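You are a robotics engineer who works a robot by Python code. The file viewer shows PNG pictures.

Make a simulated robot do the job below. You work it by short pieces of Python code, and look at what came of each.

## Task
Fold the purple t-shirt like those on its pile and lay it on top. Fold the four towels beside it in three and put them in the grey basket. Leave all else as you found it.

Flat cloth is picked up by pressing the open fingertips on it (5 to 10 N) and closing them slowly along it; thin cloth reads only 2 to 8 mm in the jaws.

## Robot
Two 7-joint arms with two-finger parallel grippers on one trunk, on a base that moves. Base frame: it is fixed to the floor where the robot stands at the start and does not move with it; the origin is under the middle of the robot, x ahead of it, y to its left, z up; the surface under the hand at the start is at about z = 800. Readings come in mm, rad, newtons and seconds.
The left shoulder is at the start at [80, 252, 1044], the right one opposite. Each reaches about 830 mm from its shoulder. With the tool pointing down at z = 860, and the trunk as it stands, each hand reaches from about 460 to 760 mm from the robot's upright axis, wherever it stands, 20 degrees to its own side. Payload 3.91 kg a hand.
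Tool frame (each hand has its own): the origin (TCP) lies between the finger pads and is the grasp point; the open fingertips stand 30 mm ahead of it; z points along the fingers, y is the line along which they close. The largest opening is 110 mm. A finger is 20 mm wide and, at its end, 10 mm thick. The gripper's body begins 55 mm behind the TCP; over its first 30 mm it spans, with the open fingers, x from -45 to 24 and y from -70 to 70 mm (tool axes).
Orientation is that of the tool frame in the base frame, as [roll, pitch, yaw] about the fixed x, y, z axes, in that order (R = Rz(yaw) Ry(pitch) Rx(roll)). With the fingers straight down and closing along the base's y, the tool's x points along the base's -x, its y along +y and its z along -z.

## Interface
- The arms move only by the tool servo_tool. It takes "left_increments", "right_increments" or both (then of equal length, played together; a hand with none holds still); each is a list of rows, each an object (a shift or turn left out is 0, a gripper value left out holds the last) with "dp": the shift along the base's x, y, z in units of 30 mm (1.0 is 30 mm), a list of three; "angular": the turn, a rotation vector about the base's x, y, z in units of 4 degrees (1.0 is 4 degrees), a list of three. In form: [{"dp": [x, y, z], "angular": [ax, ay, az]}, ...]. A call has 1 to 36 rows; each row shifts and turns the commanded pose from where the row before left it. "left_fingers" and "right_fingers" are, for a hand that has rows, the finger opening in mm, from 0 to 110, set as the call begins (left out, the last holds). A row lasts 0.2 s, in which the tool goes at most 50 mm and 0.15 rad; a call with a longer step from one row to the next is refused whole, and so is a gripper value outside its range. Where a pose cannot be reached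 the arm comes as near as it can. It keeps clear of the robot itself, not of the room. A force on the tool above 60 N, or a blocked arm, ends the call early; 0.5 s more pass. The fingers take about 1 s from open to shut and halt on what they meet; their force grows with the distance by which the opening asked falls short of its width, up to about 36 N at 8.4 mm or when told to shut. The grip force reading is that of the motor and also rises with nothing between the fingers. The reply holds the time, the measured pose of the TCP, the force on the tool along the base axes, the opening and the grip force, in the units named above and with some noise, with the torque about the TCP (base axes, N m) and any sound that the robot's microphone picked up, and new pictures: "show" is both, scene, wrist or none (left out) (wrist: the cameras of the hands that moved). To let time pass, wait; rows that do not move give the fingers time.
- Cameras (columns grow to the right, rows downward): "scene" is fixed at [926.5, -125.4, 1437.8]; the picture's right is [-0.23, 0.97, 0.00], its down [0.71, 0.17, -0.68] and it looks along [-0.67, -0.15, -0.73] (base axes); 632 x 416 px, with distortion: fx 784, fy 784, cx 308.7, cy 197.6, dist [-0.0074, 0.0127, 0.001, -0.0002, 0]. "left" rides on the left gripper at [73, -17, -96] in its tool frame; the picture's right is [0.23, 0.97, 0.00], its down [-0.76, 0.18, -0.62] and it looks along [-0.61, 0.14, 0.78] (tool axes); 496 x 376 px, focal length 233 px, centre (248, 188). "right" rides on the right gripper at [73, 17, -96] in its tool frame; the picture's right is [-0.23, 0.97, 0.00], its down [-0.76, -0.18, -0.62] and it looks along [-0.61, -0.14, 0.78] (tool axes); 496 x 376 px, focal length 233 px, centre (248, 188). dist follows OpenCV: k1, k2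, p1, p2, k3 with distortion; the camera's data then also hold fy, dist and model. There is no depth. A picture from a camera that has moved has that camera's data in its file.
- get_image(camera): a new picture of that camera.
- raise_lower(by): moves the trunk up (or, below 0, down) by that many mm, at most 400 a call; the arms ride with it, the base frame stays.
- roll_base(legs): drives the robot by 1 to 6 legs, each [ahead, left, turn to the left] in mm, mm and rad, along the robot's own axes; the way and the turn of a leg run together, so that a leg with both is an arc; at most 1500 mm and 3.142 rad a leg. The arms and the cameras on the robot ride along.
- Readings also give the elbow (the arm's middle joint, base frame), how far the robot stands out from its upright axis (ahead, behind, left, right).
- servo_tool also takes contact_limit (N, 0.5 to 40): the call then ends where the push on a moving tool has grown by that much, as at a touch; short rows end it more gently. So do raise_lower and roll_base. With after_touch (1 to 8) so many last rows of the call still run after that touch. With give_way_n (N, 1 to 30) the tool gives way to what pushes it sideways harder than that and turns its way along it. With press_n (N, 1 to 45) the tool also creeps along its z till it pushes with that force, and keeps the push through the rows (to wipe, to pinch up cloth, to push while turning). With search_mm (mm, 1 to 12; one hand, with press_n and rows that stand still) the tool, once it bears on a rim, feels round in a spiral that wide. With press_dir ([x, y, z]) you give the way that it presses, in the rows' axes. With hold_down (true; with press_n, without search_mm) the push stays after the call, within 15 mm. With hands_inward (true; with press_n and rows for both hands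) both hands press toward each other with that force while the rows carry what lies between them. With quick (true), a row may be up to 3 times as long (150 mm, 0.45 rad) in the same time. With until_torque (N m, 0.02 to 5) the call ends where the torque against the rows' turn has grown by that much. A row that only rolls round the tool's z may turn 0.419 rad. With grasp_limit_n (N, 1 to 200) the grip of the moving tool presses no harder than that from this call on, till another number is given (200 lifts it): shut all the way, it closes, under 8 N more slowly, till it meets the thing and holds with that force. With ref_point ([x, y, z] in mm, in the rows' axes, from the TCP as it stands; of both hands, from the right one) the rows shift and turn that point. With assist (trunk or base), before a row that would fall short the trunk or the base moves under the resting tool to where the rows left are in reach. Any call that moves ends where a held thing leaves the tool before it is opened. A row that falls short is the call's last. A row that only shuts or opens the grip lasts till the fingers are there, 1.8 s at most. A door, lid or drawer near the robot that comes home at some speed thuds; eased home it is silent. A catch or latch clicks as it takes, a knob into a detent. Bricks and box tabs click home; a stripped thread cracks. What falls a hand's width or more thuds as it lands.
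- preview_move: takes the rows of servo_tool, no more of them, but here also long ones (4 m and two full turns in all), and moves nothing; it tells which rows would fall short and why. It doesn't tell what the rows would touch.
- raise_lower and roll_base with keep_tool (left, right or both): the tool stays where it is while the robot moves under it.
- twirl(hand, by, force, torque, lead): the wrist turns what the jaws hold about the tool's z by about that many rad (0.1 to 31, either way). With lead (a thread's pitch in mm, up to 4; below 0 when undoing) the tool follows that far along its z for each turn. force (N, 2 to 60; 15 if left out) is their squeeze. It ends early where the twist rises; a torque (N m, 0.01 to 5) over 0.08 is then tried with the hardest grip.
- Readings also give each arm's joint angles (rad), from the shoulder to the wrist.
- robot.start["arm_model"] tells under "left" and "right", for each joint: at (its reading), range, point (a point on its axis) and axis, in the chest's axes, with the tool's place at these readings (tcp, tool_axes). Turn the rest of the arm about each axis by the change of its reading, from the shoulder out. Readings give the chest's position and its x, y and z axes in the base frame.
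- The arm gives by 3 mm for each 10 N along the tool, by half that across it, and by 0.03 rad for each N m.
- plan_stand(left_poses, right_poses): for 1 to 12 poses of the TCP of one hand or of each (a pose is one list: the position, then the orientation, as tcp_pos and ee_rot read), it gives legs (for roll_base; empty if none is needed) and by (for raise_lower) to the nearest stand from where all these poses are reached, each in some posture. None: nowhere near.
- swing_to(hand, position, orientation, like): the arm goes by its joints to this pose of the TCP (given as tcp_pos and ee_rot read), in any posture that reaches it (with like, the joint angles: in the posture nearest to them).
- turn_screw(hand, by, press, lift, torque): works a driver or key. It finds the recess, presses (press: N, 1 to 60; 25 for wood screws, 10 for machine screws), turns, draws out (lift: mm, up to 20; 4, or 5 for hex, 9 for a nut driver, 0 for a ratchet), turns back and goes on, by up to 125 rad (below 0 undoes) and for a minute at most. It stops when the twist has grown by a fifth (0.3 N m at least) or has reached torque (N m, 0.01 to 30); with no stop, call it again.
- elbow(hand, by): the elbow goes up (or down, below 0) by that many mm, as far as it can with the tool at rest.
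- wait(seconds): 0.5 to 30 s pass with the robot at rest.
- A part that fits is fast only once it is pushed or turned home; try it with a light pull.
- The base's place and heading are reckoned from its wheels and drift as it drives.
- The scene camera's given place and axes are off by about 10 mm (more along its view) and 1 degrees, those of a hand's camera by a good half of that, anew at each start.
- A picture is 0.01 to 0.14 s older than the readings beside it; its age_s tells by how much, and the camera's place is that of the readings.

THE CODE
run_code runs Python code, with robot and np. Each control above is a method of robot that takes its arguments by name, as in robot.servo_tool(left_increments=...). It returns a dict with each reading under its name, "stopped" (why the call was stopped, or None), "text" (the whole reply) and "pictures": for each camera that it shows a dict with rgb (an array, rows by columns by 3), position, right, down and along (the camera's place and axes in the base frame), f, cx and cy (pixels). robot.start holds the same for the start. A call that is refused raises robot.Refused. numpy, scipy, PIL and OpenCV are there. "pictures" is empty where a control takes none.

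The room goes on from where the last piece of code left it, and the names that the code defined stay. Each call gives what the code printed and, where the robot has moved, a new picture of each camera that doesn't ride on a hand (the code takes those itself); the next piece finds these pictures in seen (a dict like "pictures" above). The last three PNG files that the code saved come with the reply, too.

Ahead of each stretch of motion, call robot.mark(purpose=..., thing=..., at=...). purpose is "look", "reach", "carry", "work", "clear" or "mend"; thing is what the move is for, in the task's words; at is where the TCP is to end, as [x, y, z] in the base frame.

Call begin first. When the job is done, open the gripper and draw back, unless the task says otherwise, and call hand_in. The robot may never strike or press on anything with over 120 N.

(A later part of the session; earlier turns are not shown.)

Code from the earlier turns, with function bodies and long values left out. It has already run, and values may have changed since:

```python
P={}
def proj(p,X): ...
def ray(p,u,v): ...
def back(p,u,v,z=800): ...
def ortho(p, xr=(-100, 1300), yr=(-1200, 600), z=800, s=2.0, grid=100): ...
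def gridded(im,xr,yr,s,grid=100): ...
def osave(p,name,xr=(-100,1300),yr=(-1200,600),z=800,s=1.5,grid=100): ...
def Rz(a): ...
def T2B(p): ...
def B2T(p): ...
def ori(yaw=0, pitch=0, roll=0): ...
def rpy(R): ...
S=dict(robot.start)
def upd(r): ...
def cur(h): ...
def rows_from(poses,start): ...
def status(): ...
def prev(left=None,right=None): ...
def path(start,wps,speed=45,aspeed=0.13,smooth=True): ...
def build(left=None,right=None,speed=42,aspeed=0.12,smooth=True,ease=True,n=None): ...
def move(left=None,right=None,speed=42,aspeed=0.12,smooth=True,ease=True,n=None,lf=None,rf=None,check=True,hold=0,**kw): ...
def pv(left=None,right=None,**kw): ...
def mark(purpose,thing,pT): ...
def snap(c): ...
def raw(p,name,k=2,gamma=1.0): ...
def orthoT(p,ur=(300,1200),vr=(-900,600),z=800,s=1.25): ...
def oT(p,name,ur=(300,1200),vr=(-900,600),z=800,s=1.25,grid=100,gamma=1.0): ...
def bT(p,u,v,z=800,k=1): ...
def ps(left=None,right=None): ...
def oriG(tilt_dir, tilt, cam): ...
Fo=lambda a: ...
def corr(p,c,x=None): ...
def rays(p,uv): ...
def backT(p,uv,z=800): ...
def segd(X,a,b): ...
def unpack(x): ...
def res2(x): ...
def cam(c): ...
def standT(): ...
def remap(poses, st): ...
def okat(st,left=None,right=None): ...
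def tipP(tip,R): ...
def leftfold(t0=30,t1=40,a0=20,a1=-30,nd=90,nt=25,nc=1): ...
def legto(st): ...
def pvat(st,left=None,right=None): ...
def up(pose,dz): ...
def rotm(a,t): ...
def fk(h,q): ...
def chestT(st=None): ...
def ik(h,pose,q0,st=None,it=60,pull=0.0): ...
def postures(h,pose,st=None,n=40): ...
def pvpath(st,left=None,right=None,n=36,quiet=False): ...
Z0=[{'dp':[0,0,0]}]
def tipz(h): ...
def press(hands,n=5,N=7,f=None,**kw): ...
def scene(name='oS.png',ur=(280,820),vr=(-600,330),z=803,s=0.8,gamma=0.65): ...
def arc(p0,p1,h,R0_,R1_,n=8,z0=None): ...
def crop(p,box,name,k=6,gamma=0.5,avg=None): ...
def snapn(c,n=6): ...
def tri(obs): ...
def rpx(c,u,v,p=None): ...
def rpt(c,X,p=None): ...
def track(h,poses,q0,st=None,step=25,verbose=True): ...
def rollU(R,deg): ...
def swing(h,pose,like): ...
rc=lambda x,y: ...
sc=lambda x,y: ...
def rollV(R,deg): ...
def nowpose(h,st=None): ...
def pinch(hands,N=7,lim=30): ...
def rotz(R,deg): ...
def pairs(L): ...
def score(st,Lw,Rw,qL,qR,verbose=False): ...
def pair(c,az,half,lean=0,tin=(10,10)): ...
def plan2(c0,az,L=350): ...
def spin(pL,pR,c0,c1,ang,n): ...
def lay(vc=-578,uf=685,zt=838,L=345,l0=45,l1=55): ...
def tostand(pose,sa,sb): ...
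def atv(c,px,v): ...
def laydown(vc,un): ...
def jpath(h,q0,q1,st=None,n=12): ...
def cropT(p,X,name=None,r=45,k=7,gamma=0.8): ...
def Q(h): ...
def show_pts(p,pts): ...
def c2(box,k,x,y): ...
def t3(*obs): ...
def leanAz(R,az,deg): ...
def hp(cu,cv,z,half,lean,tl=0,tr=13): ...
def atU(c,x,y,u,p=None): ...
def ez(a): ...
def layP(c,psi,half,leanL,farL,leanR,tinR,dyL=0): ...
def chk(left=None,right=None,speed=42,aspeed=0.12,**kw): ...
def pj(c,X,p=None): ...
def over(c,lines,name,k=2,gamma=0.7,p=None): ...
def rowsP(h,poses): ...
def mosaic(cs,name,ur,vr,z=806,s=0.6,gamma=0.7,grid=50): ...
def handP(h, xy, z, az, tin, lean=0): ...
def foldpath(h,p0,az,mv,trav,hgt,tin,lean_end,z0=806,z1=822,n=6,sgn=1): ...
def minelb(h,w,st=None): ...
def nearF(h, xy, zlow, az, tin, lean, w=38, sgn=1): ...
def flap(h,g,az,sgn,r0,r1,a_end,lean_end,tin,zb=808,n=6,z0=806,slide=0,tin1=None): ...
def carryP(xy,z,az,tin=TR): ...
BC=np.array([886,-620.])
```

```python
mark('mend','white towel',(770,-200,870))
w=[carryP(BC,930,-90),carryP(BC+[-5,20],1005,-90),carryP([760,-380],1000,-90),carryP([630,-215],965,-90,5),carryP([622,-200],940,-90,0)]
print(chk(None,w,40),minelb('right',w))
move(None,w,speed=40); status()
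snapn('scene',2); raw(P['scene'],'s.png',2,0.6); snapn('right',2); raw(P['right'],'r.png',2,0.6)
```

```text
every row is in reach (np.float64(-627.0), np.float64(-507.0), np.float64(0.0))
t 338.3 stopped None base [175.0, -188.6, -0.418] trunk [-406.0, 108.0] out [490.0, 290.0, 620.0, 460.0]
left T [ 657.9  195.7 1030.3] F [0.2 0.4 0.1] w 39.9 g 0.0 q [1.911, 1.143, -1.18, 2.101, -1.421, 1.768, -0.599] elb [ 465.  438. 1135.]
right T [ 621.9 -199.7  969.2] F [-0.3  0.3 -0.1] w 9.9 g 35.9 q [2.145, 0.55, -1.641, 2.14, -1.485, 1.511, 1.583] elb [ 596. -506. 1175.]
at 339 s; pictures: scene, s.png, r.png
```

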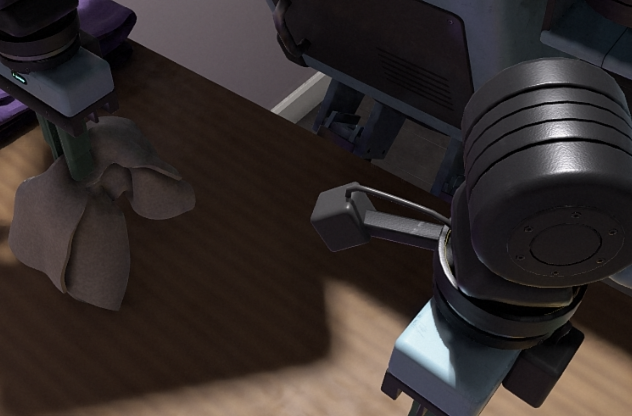

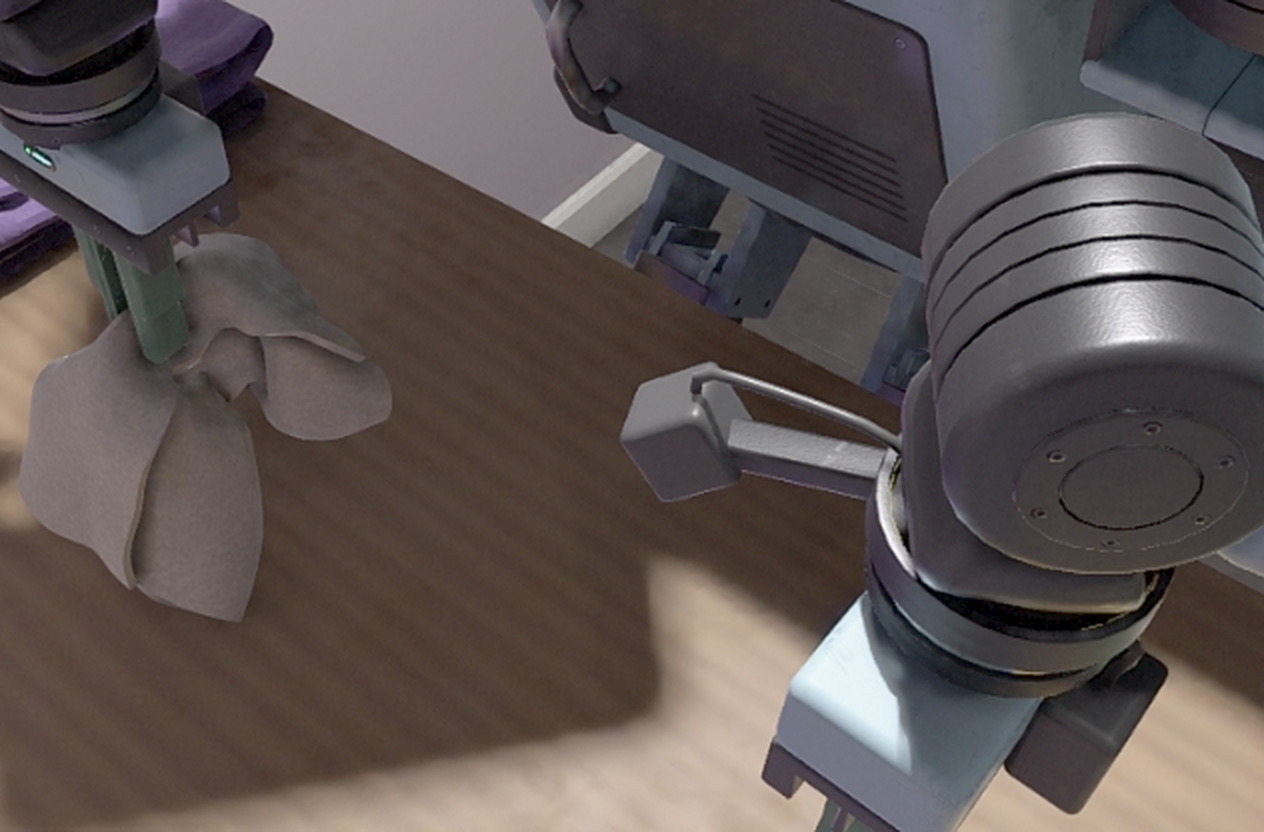

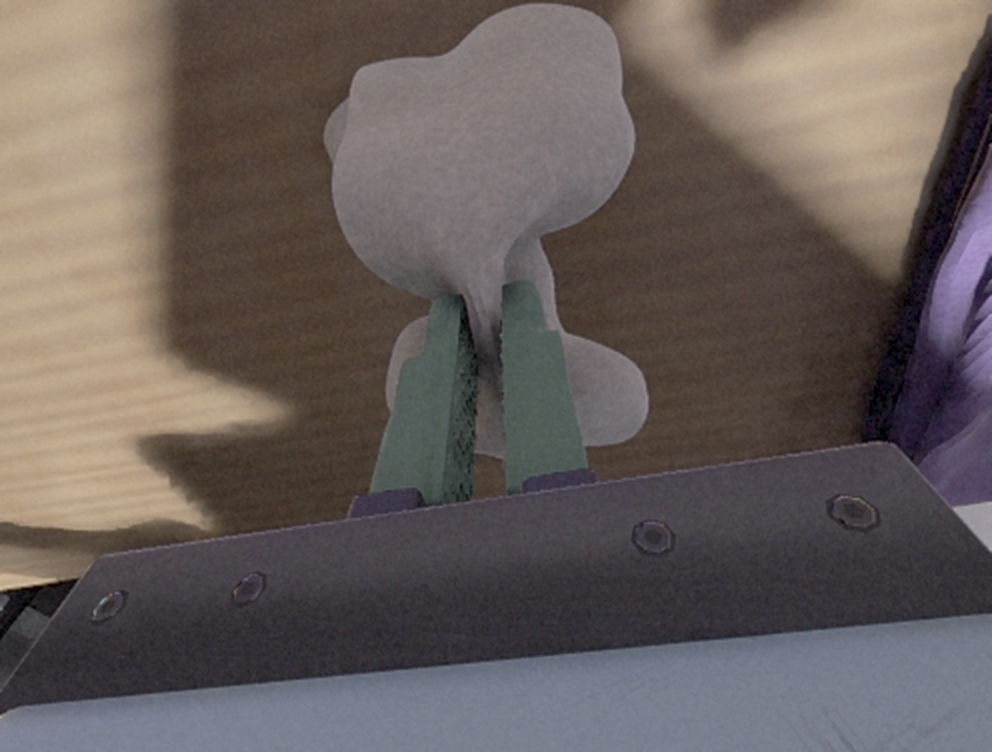

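```python
w=[carryP([655,-200],905,-90,0),carryP([710,-200],865,-90,0),carryP([760,-200],842,-90,0),carryP([785,-200],836,-90,0)]
move(None,w,speed=44); status()
snapn('scene',3); raw(P['scene'],'s.png',2,0.6); snapn('right',2); raw(P['right'],'r.png',2,0.6)
```

```text
t 341.3 stopped None base [175.0, -188.6, -0.418] trunk [-406.0, 108.0] out [650.0, 290.0, 620.0, 420.0]
left T [ 657.8  195.6 1030.2] F [0.2 0.4 0.2] w 39.9 g 0.0 q [1.909, 1.143, -1.18, 2.101, -1.421, 1.766, -0.599] elb [ 465.  438. 1135.]
right T [ 784.5 -200.3  866.7] F [-1.4  0.3  2.2] w 9.9 g 36.0 q [1.957, 0.375, -1.728, 1.454, -1.614, 1.384, 1.086] elb [ 617. -452. 1115.]
at 341 s; pictures: scene, s.png, r.png
```

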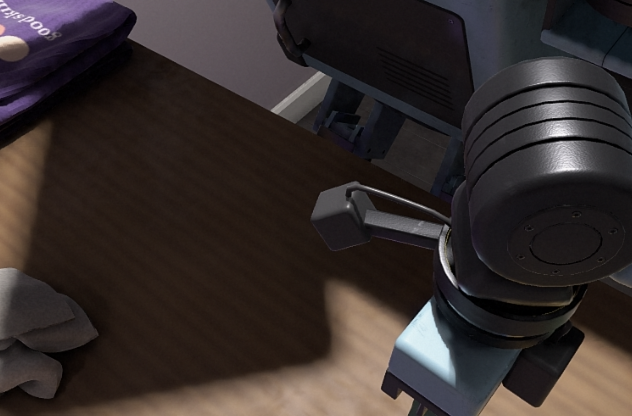

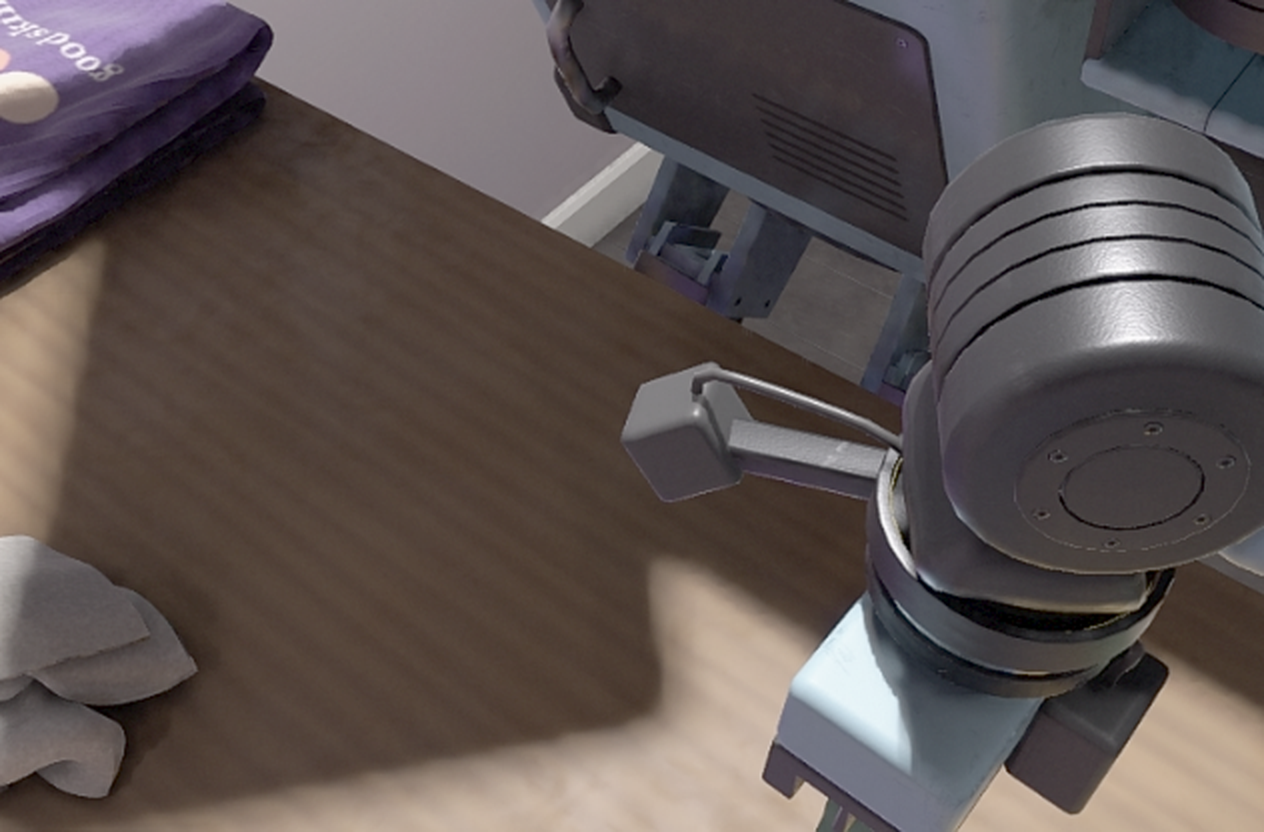

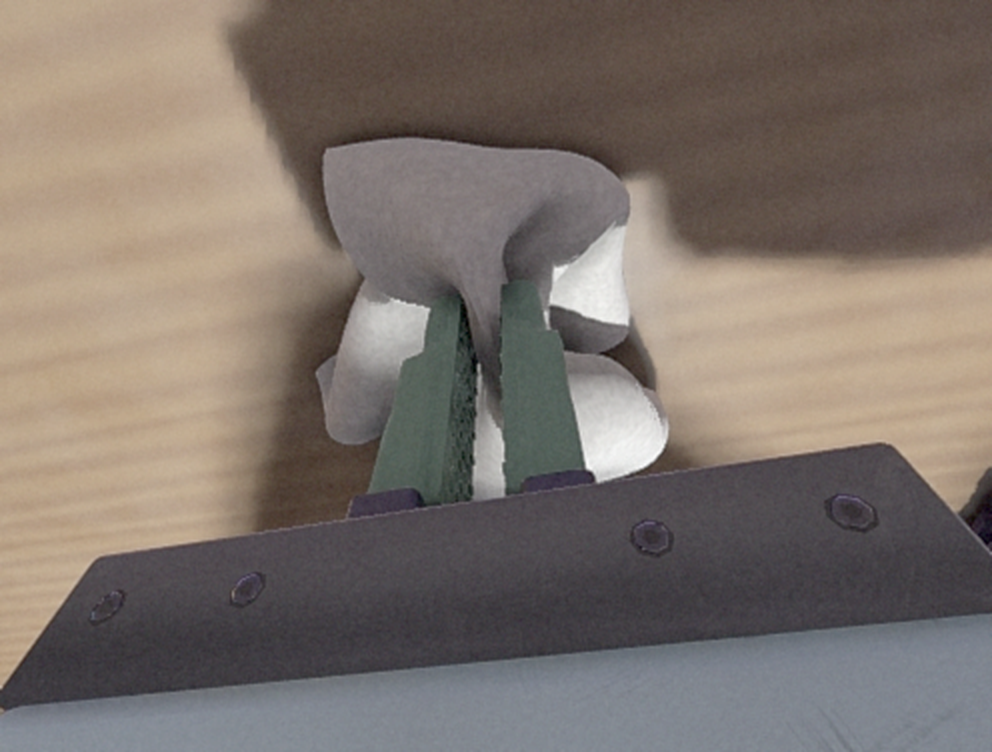

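```python
upd(robot.servo_tool(right_increments=Z0*2,right_fingers=60))
w=[carryP([783,-200],880,-90,0),handP('right',[705,-225],915,0,8)]
move(None,w,speed=36,aspeed=0.14); status()
snapn('scene',4); raw(P['scene'],'s.png',2,0.5); snapn('right',4); raw(P['right'],'r.png',2.4,0.7)
```

```text
t 345.7 stopped None base [175.1, -188.6, -0.418] trunk [-406.0, 108.0] out [530.0, 290.0, 620.0, 500.0]
left T [ 658.1  195.8 1030. ] F [-0.1  0.4 -0.1] w 39.9 g 0.0 q [1.911, 1.143, -1.18, 2.101, -1.421, 1.768, -0.599] elb [ 465.  438. 1135.]
right T [ 705.  -229.6  944.9] F [-0.3  0.3  0.2] w 60.3 g 0.1 q [2.046, 0.66, -1.621, 1.911, -1.52, 1.395, -0.33] elb [ 580. -538. 1146.]
at 346 s; pictures: scene, s.png, r.png
```

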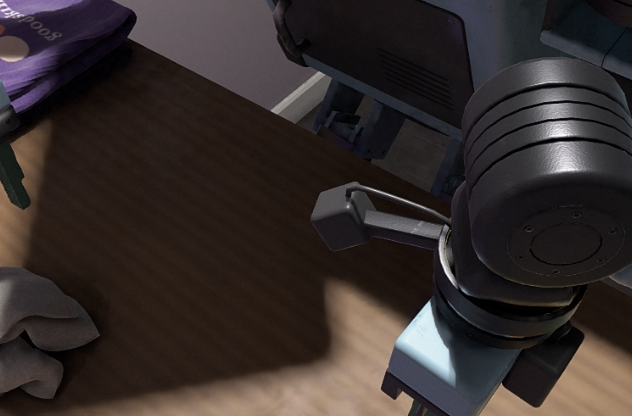

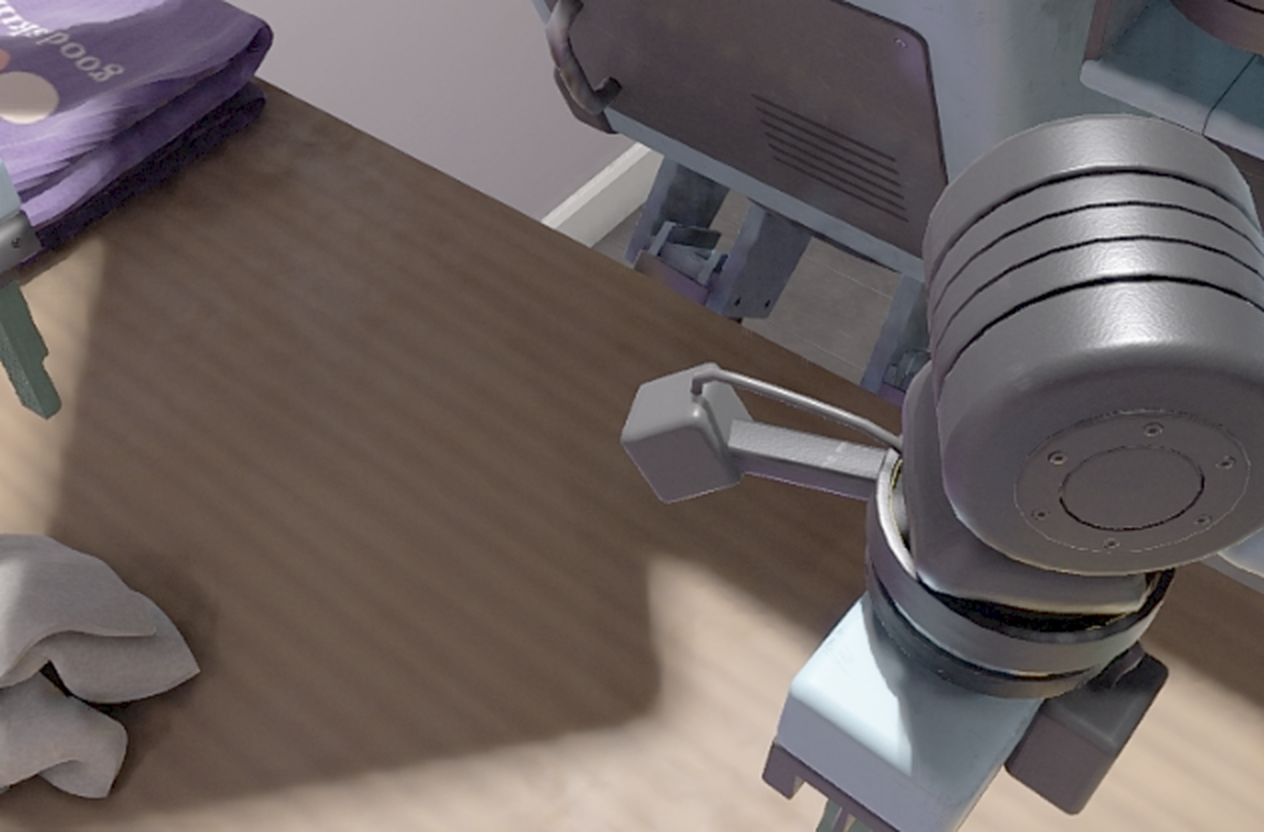

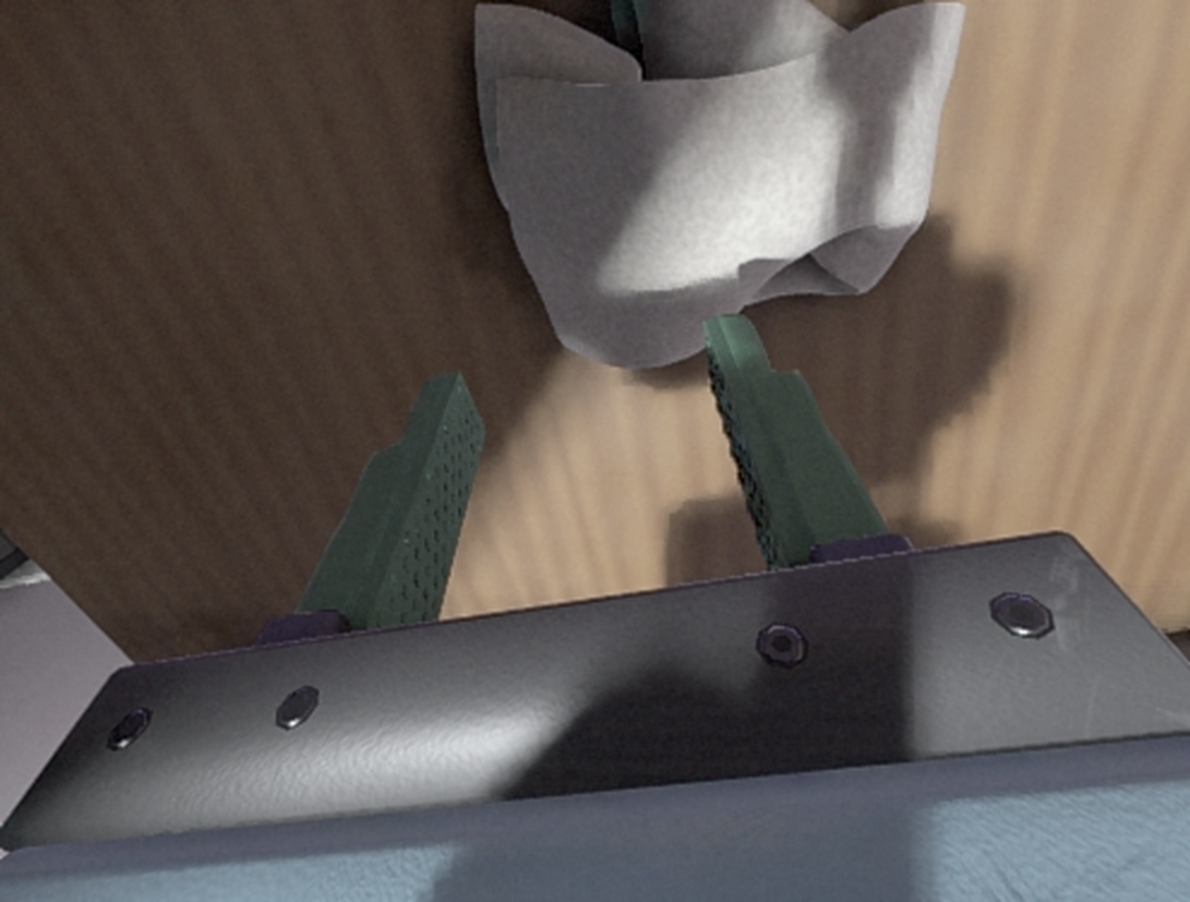

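```python
mosaic([cam('right'),cam('scene')],'o.png',(620,880),(-300,-80),z=820,s=0.3,gamma=0.5,grid=20)
crop(P['scene'],(0,255,120,410),'a.png',k=7,gamma=0.6)
print('fold1 end',tri([rpx('scene',198/2,671/2),rpx('right',476/2.4,6/2.4)]))
print('flap corner',tri([rpx('scene',155/2,632/2),rpx('right',497/2.4,79/2.4)]))
```

```text
fold1 end (array([ 687.3, -130.9,  823.3]), [1.3, 1.3])
flap corner (array([ 690. , -152.4,  838.4]), [1.5, 1.5])
at 346 s; pictures: o.png, a.png
```

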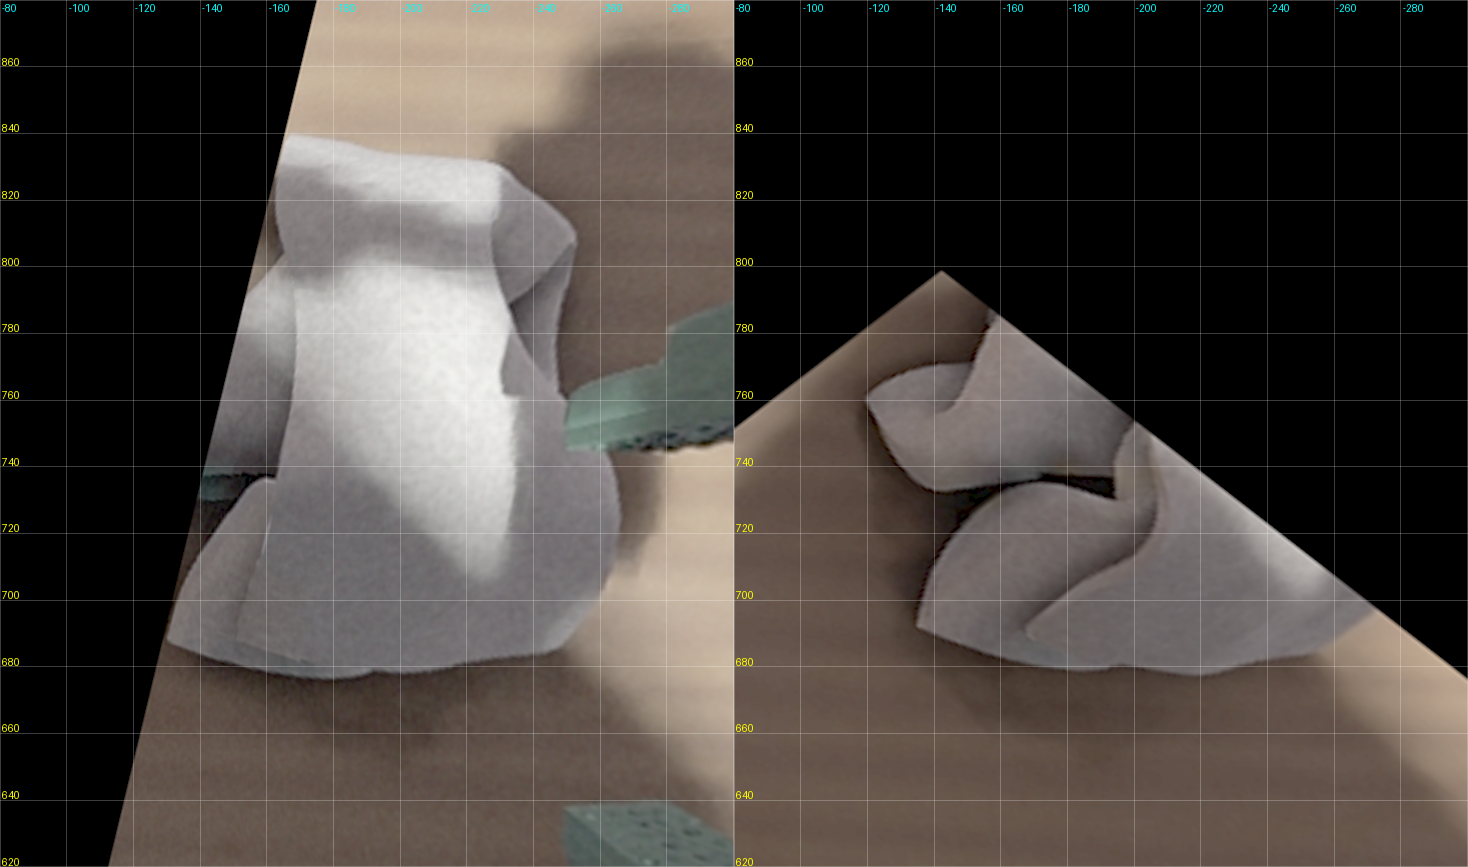

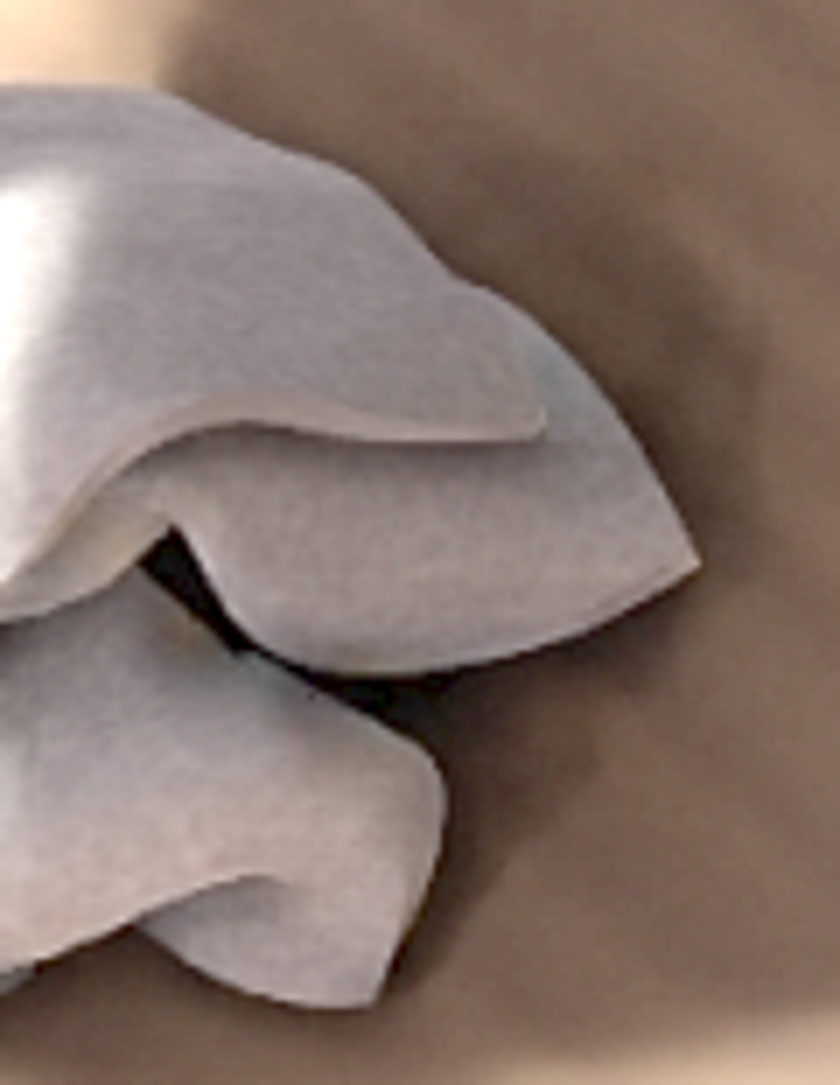

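```python
gE=np.array([700,-197.])
w=[carryP(gE+[0,-8],890,-60,3),carryP(gE,862,-90,0),carryP(gE,820,-90,0)]
mark('mend','white towel',w[-1][0])
move(None,w,speed=26,aspeed=0.14,rf=64); status()
snapn('right',2); raw(P['right'],'r0.png',2,0.7)
pinch(['right'],N=9,lim=30)
snapn('right',2); raw(P['right'],'r.png',2,0.7)
```

```text
t 349.2 stopped None base [175.1, -188.6, -0.418] trunk [-406.0, 108.0] out [560.0, 290.0, 620.0, 440.0]
left T [ 658.   195.7 1030.3] F [-0.1  0.2  0. ] w 39.9 g 0.1 q [1.911, 1.143, -1.18, 2.101, -1.421, 1.768, -0.599] elb [ 465.  438. 1135.]
right T [ 699.2 -196.6  849.6] F [-0.3  0.4  0.6] w 64.3 g 0.0 q [1.934, 0.468, -1.765, 1.805, -1.709, 1.372, 1.361] elb [ 608. -482. 1108.]
press None [('right', array([ 700. , -197.2,  813.5]), array([-0.9,  0. ,  5.3]), 64.1, 0.1)]
press None [('right', array([ 700. , -196.9,  812.5]), array([-1.1, -0.5,  7.4]), 64.0, 0.1)]
press None [('right', array([ 700. , -195.8,  811.6]), array([-1.3,  0.7,  8.9]), 13.2, 25.3)]
at 354 s; pictures: scene, r0.png, r.png
```

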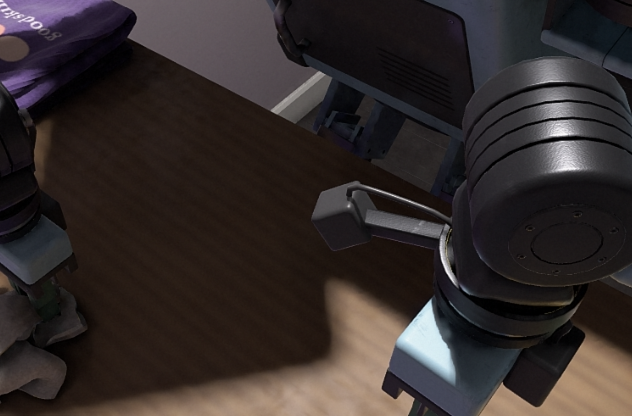

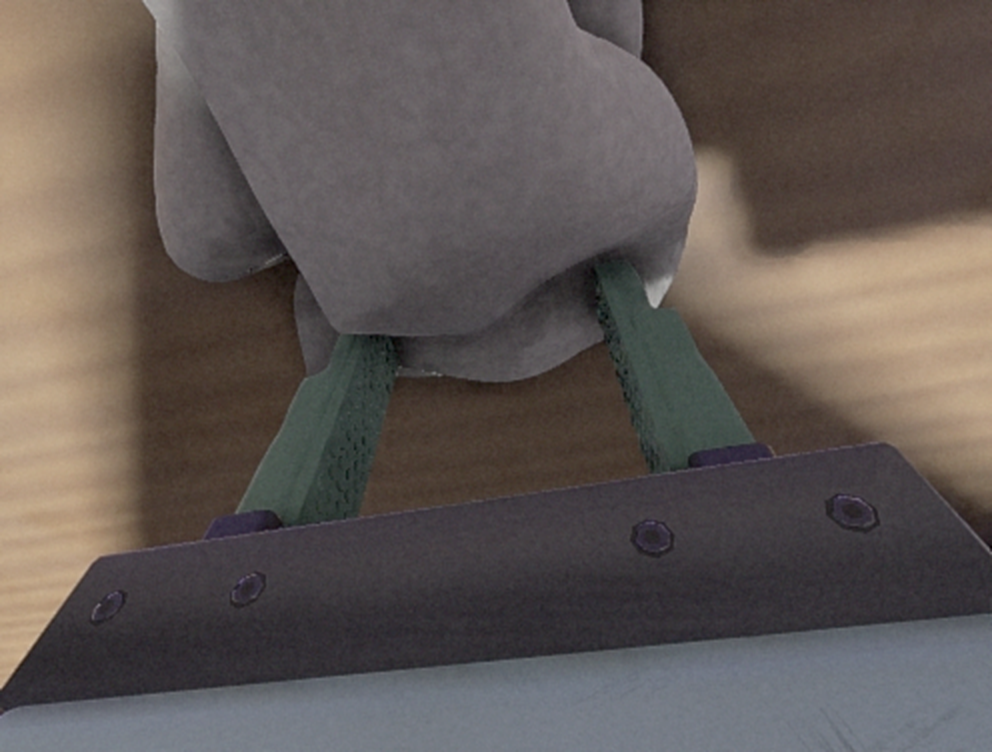

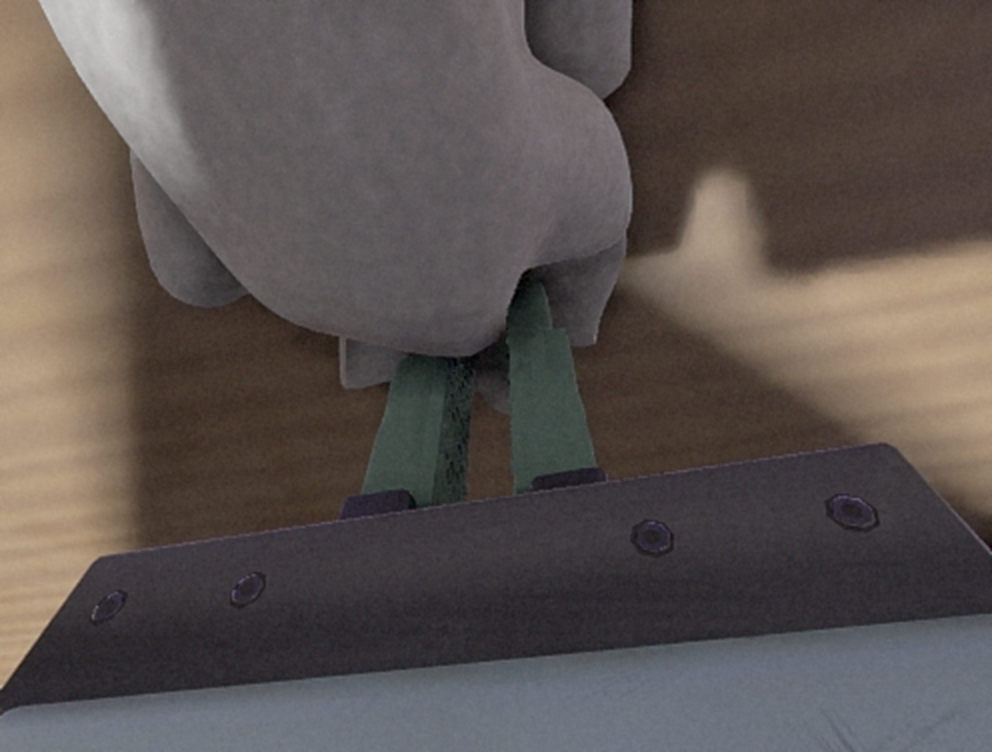

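```python
w=[carryP(gE,850,-90,0),carryP(gE+[0,0],980,-90,-5),carryP(gE+[-20,-10],1075,-90,-8)]
mark('carry','white towel',(790,-620,850))
move(None,w,speed=32); status()
upd(robot.wait(seconds=0.5))
snapn('scene',2); raw(P['scene'],'s.png',2,0.5); snapn('right',2); raw(P['right'],'r.png',2,0.7); snapn('left',2); raw(P['left'],'l.png',2,0.7)
```

```text
t 356.1 stopped None base [175.1, -188.6, -0.418] trunk [-406.0, 109.0] out [560.0, 290.0, 620.0, 450.0]
left T [ 658.   195.7 1030.1] F [-0.   0.5  0.1] w 39.9 g 0.0 q [1.909, 1.143, -1.18, 2.101, -1.421, 1.766, -0.599] elb [ 465.  438. 1135.]
right T [ 683.  -207.9 1100.7] F [-0.3  0.6 -0.3] w 11.5 g 28.7 q [2.286, 0.482, -1.464, 1.73, -1.168, 1.803, 1.304] elb [ 596. -486. 1225.]
at 357 s; pictures: scene, s.png, r.png, l.png
```

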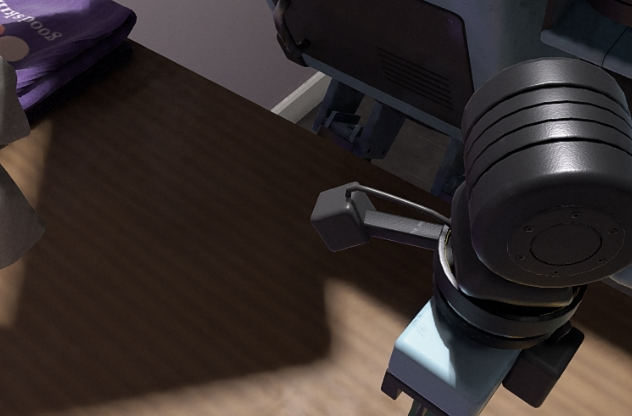

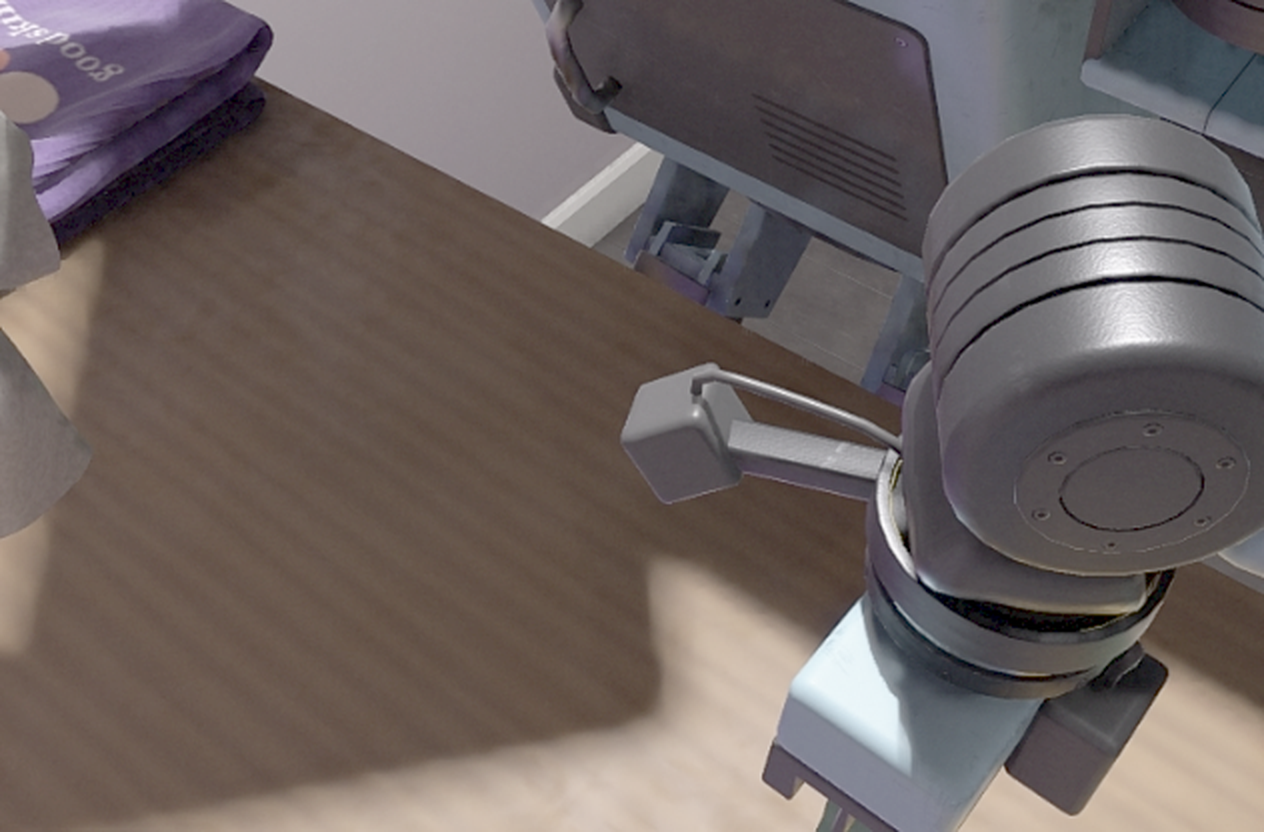

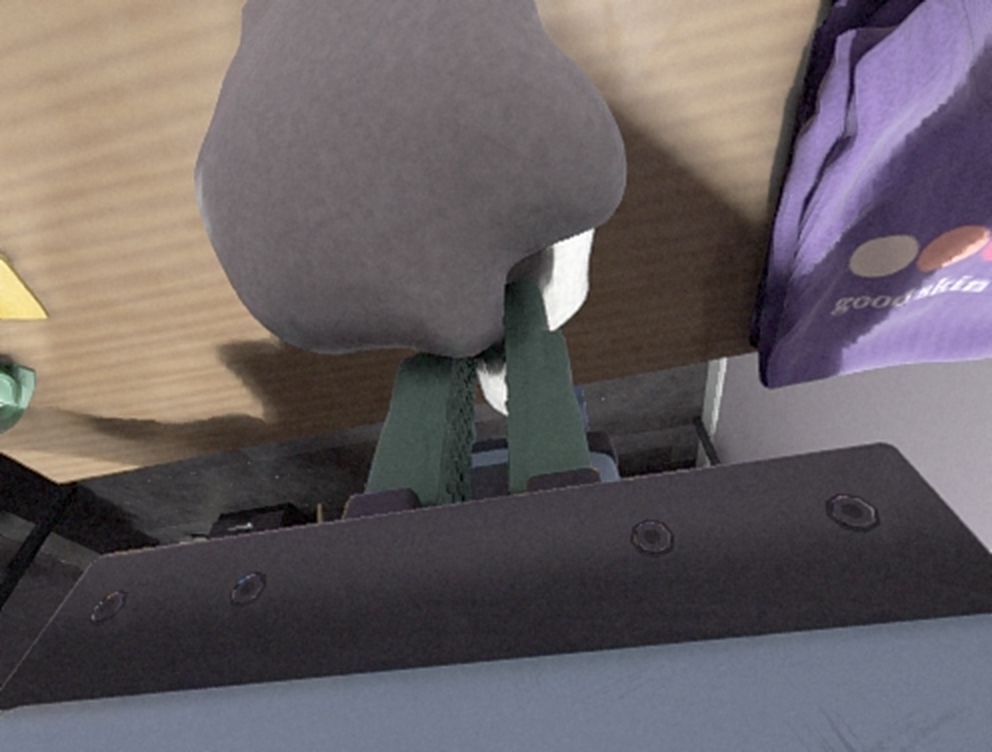

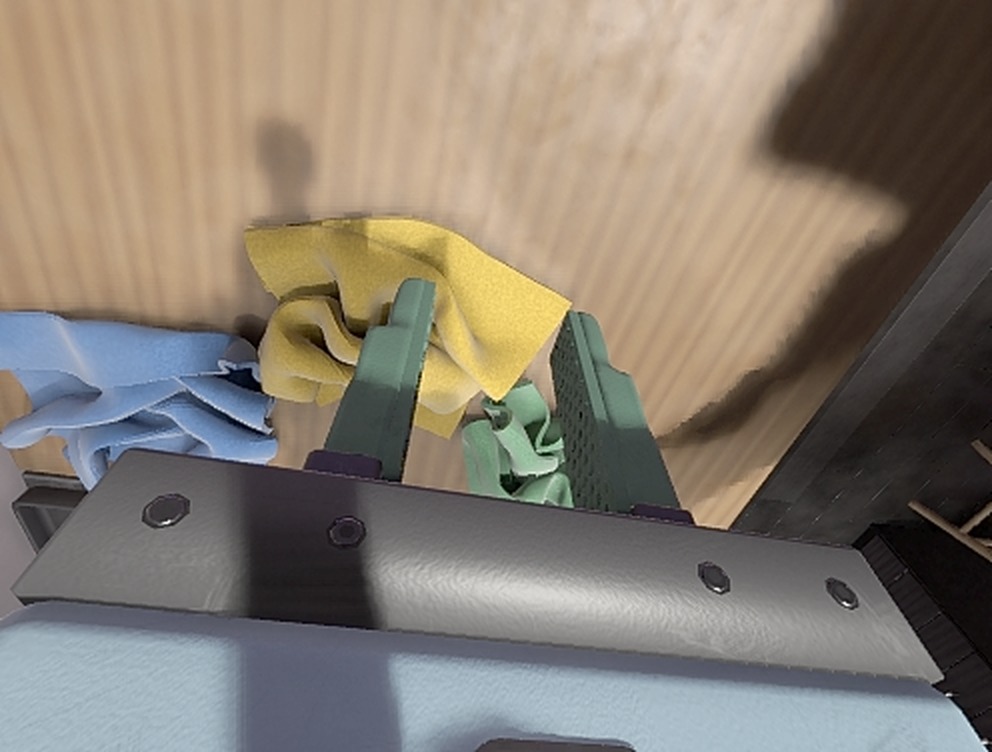

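```python
def atV(c,x,y,v,p=None):
    o_,d=rpx(c,x,y,p); return (o_+d*(v-o_[1])/d[1]).round(0)
for v in (-110,-130,-150,-170): print(v,atV('scene',45,228,v),atV('scene',30,135,v))
print(tipz('right'))
oT(cam('right'),'o.png',ur=(640,900),vr=(-330,-80),z=1040,s=0.3,grid=20,gamma=0.6)
```

```text
-110 [ 710. -110. 1010.] [ 698. -110. 1091.]
-130 [ 700. -130.  987.] [ 688. -130. 1073.]
-150 [ 690. -150.  964.] [ 677. -150. 1054.]
-170 [ 681. -170.  941.] [ 667. -170. 1035.]
[ 679.0916731  -208.26185219 1070.99881777]
at 357 s; pictures: o.png
```

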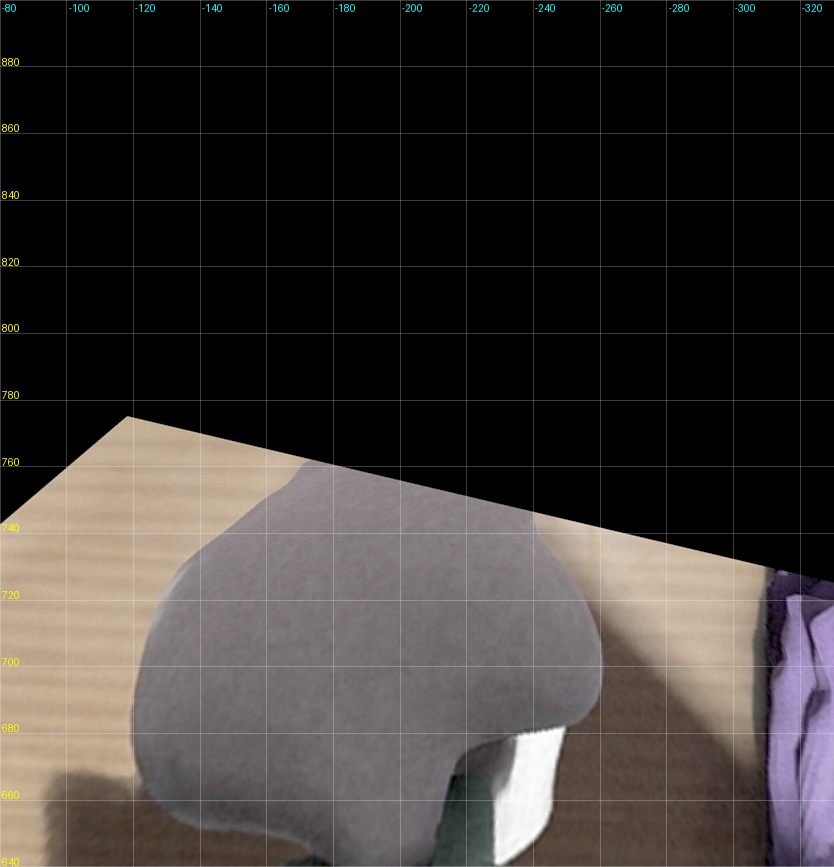

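```python
mark('look','white towel',(680,-80,1100))
move(None,[carryP([680,-80],1070,-90,-8)],speed=32); status()
snapn('scene',1); raw(P['scene'],'s.png',2,0.5); snapn('left',1); raw(P['left'],'l.png',2,0.7)
```

```text
t 358.3 stopped None base [175.1, -188.6, -0.418] trunk [-406.0, 109.0] out [570.0, 290.0, 620.0, 330.0]
left T [ 658.1  195.5 1030.2] F [0.1 0.4 0. ] w 39.9 g 0.0 q [1.916, 1.141, -1.176, 2.101, -1.417, 1.772, -0.597] elb [ 465.  438. 1133.]
right T [ 684.6  -80.1 1099.3] F [-0.4  0.4 -0.1] w 11.3 g 28.7 q [2.316, 0.127, -1.494, 1.459, -1.162, 1.738, 1.386] elb [ 619. -371. 1237.]
at 359 s; pictures: scene, s.png, l.png
```

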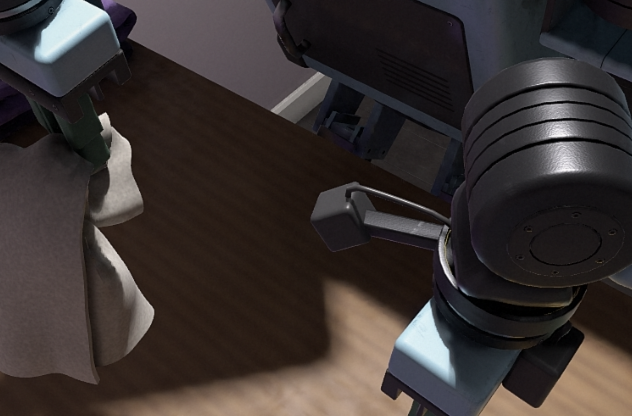

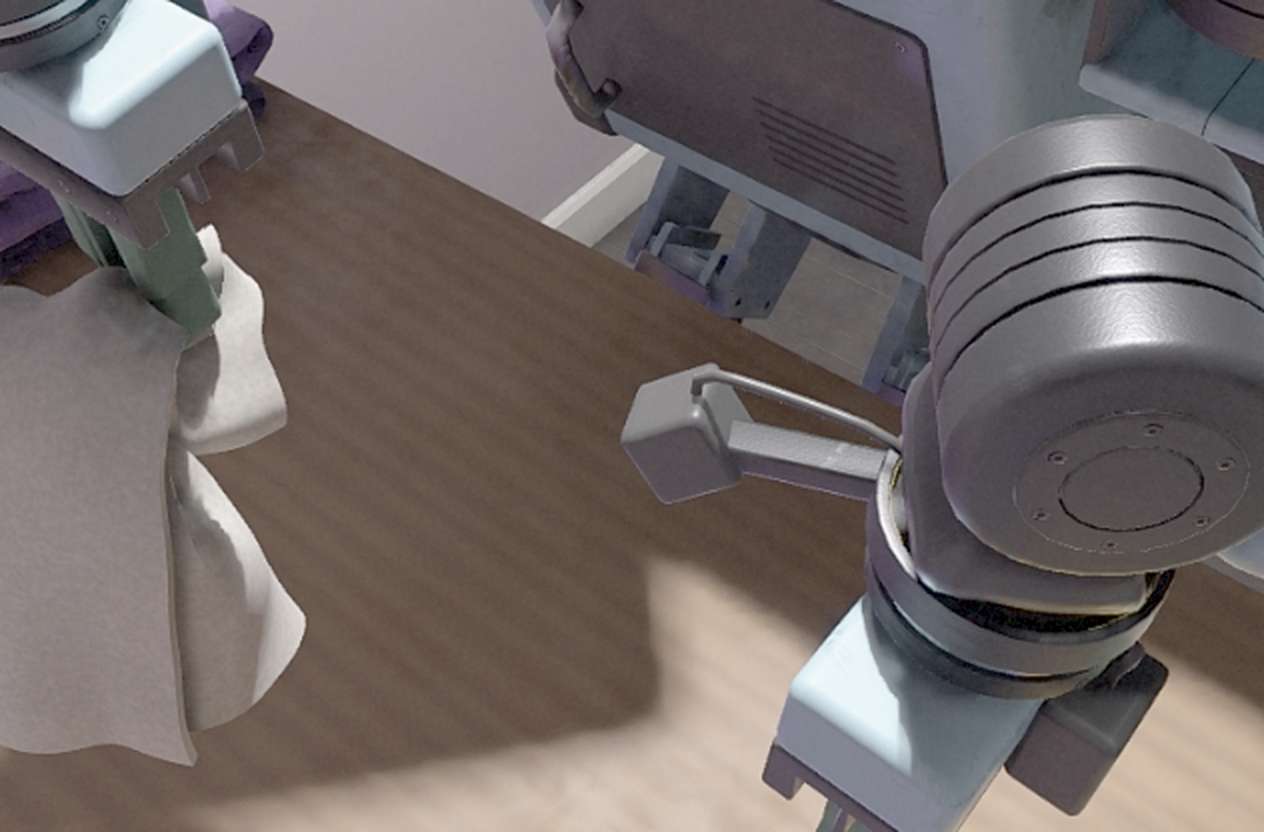

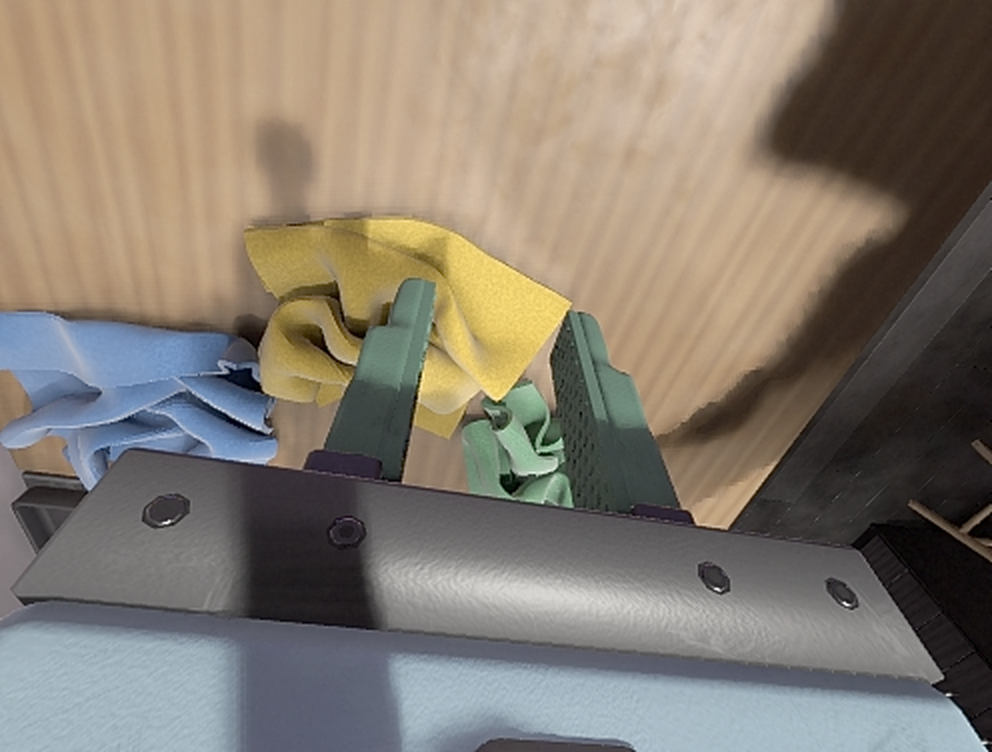

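```python
mark('mend','white towel',(575,-130,850))
w=[carryP([750,-115],1050,-90,5),carryP([748,-125],1000,-90,10),carryP([700,-130],950,-90,12),carryP([640,-130],885,-90,10),carryP([595,-130],840,-90,5),carryP([570,-130],821,-90,0)]
print(chk(None,w,38))
move(None,w,speed=38); status()
snapn('scene',3); raw(P['scene'],'s.png',2,0.5); snapn('right',2); raw(P['right'],'r.png',2,0.7)
```

```text
every row is in reach
t 361.9 stopped None base [175.1, -188.6, -0.418] trunk [-406.0, 109.0] out [480.0, 290.0, 620.0, 390.0]
left T [ 658.   195.7 1030.2] F [-0.   0.3  0.1] w 39.9 g 0.1 q [1.908, 1.143, -1.182, 2.101, -1.422, 1.765, -0.6] elb [ 465.  438. 1135.]
right T [ 569.5 -129.3  851.6] F [-0.   0.3  0.4] w 11.3 g 28.1 q [1.962, 0.284, -1.848, 2.11, -1.78, 1.354, 1.847] elb [ 625. -424. 1114.]
at 362 s; pictures: scene, s.png, r.png
```

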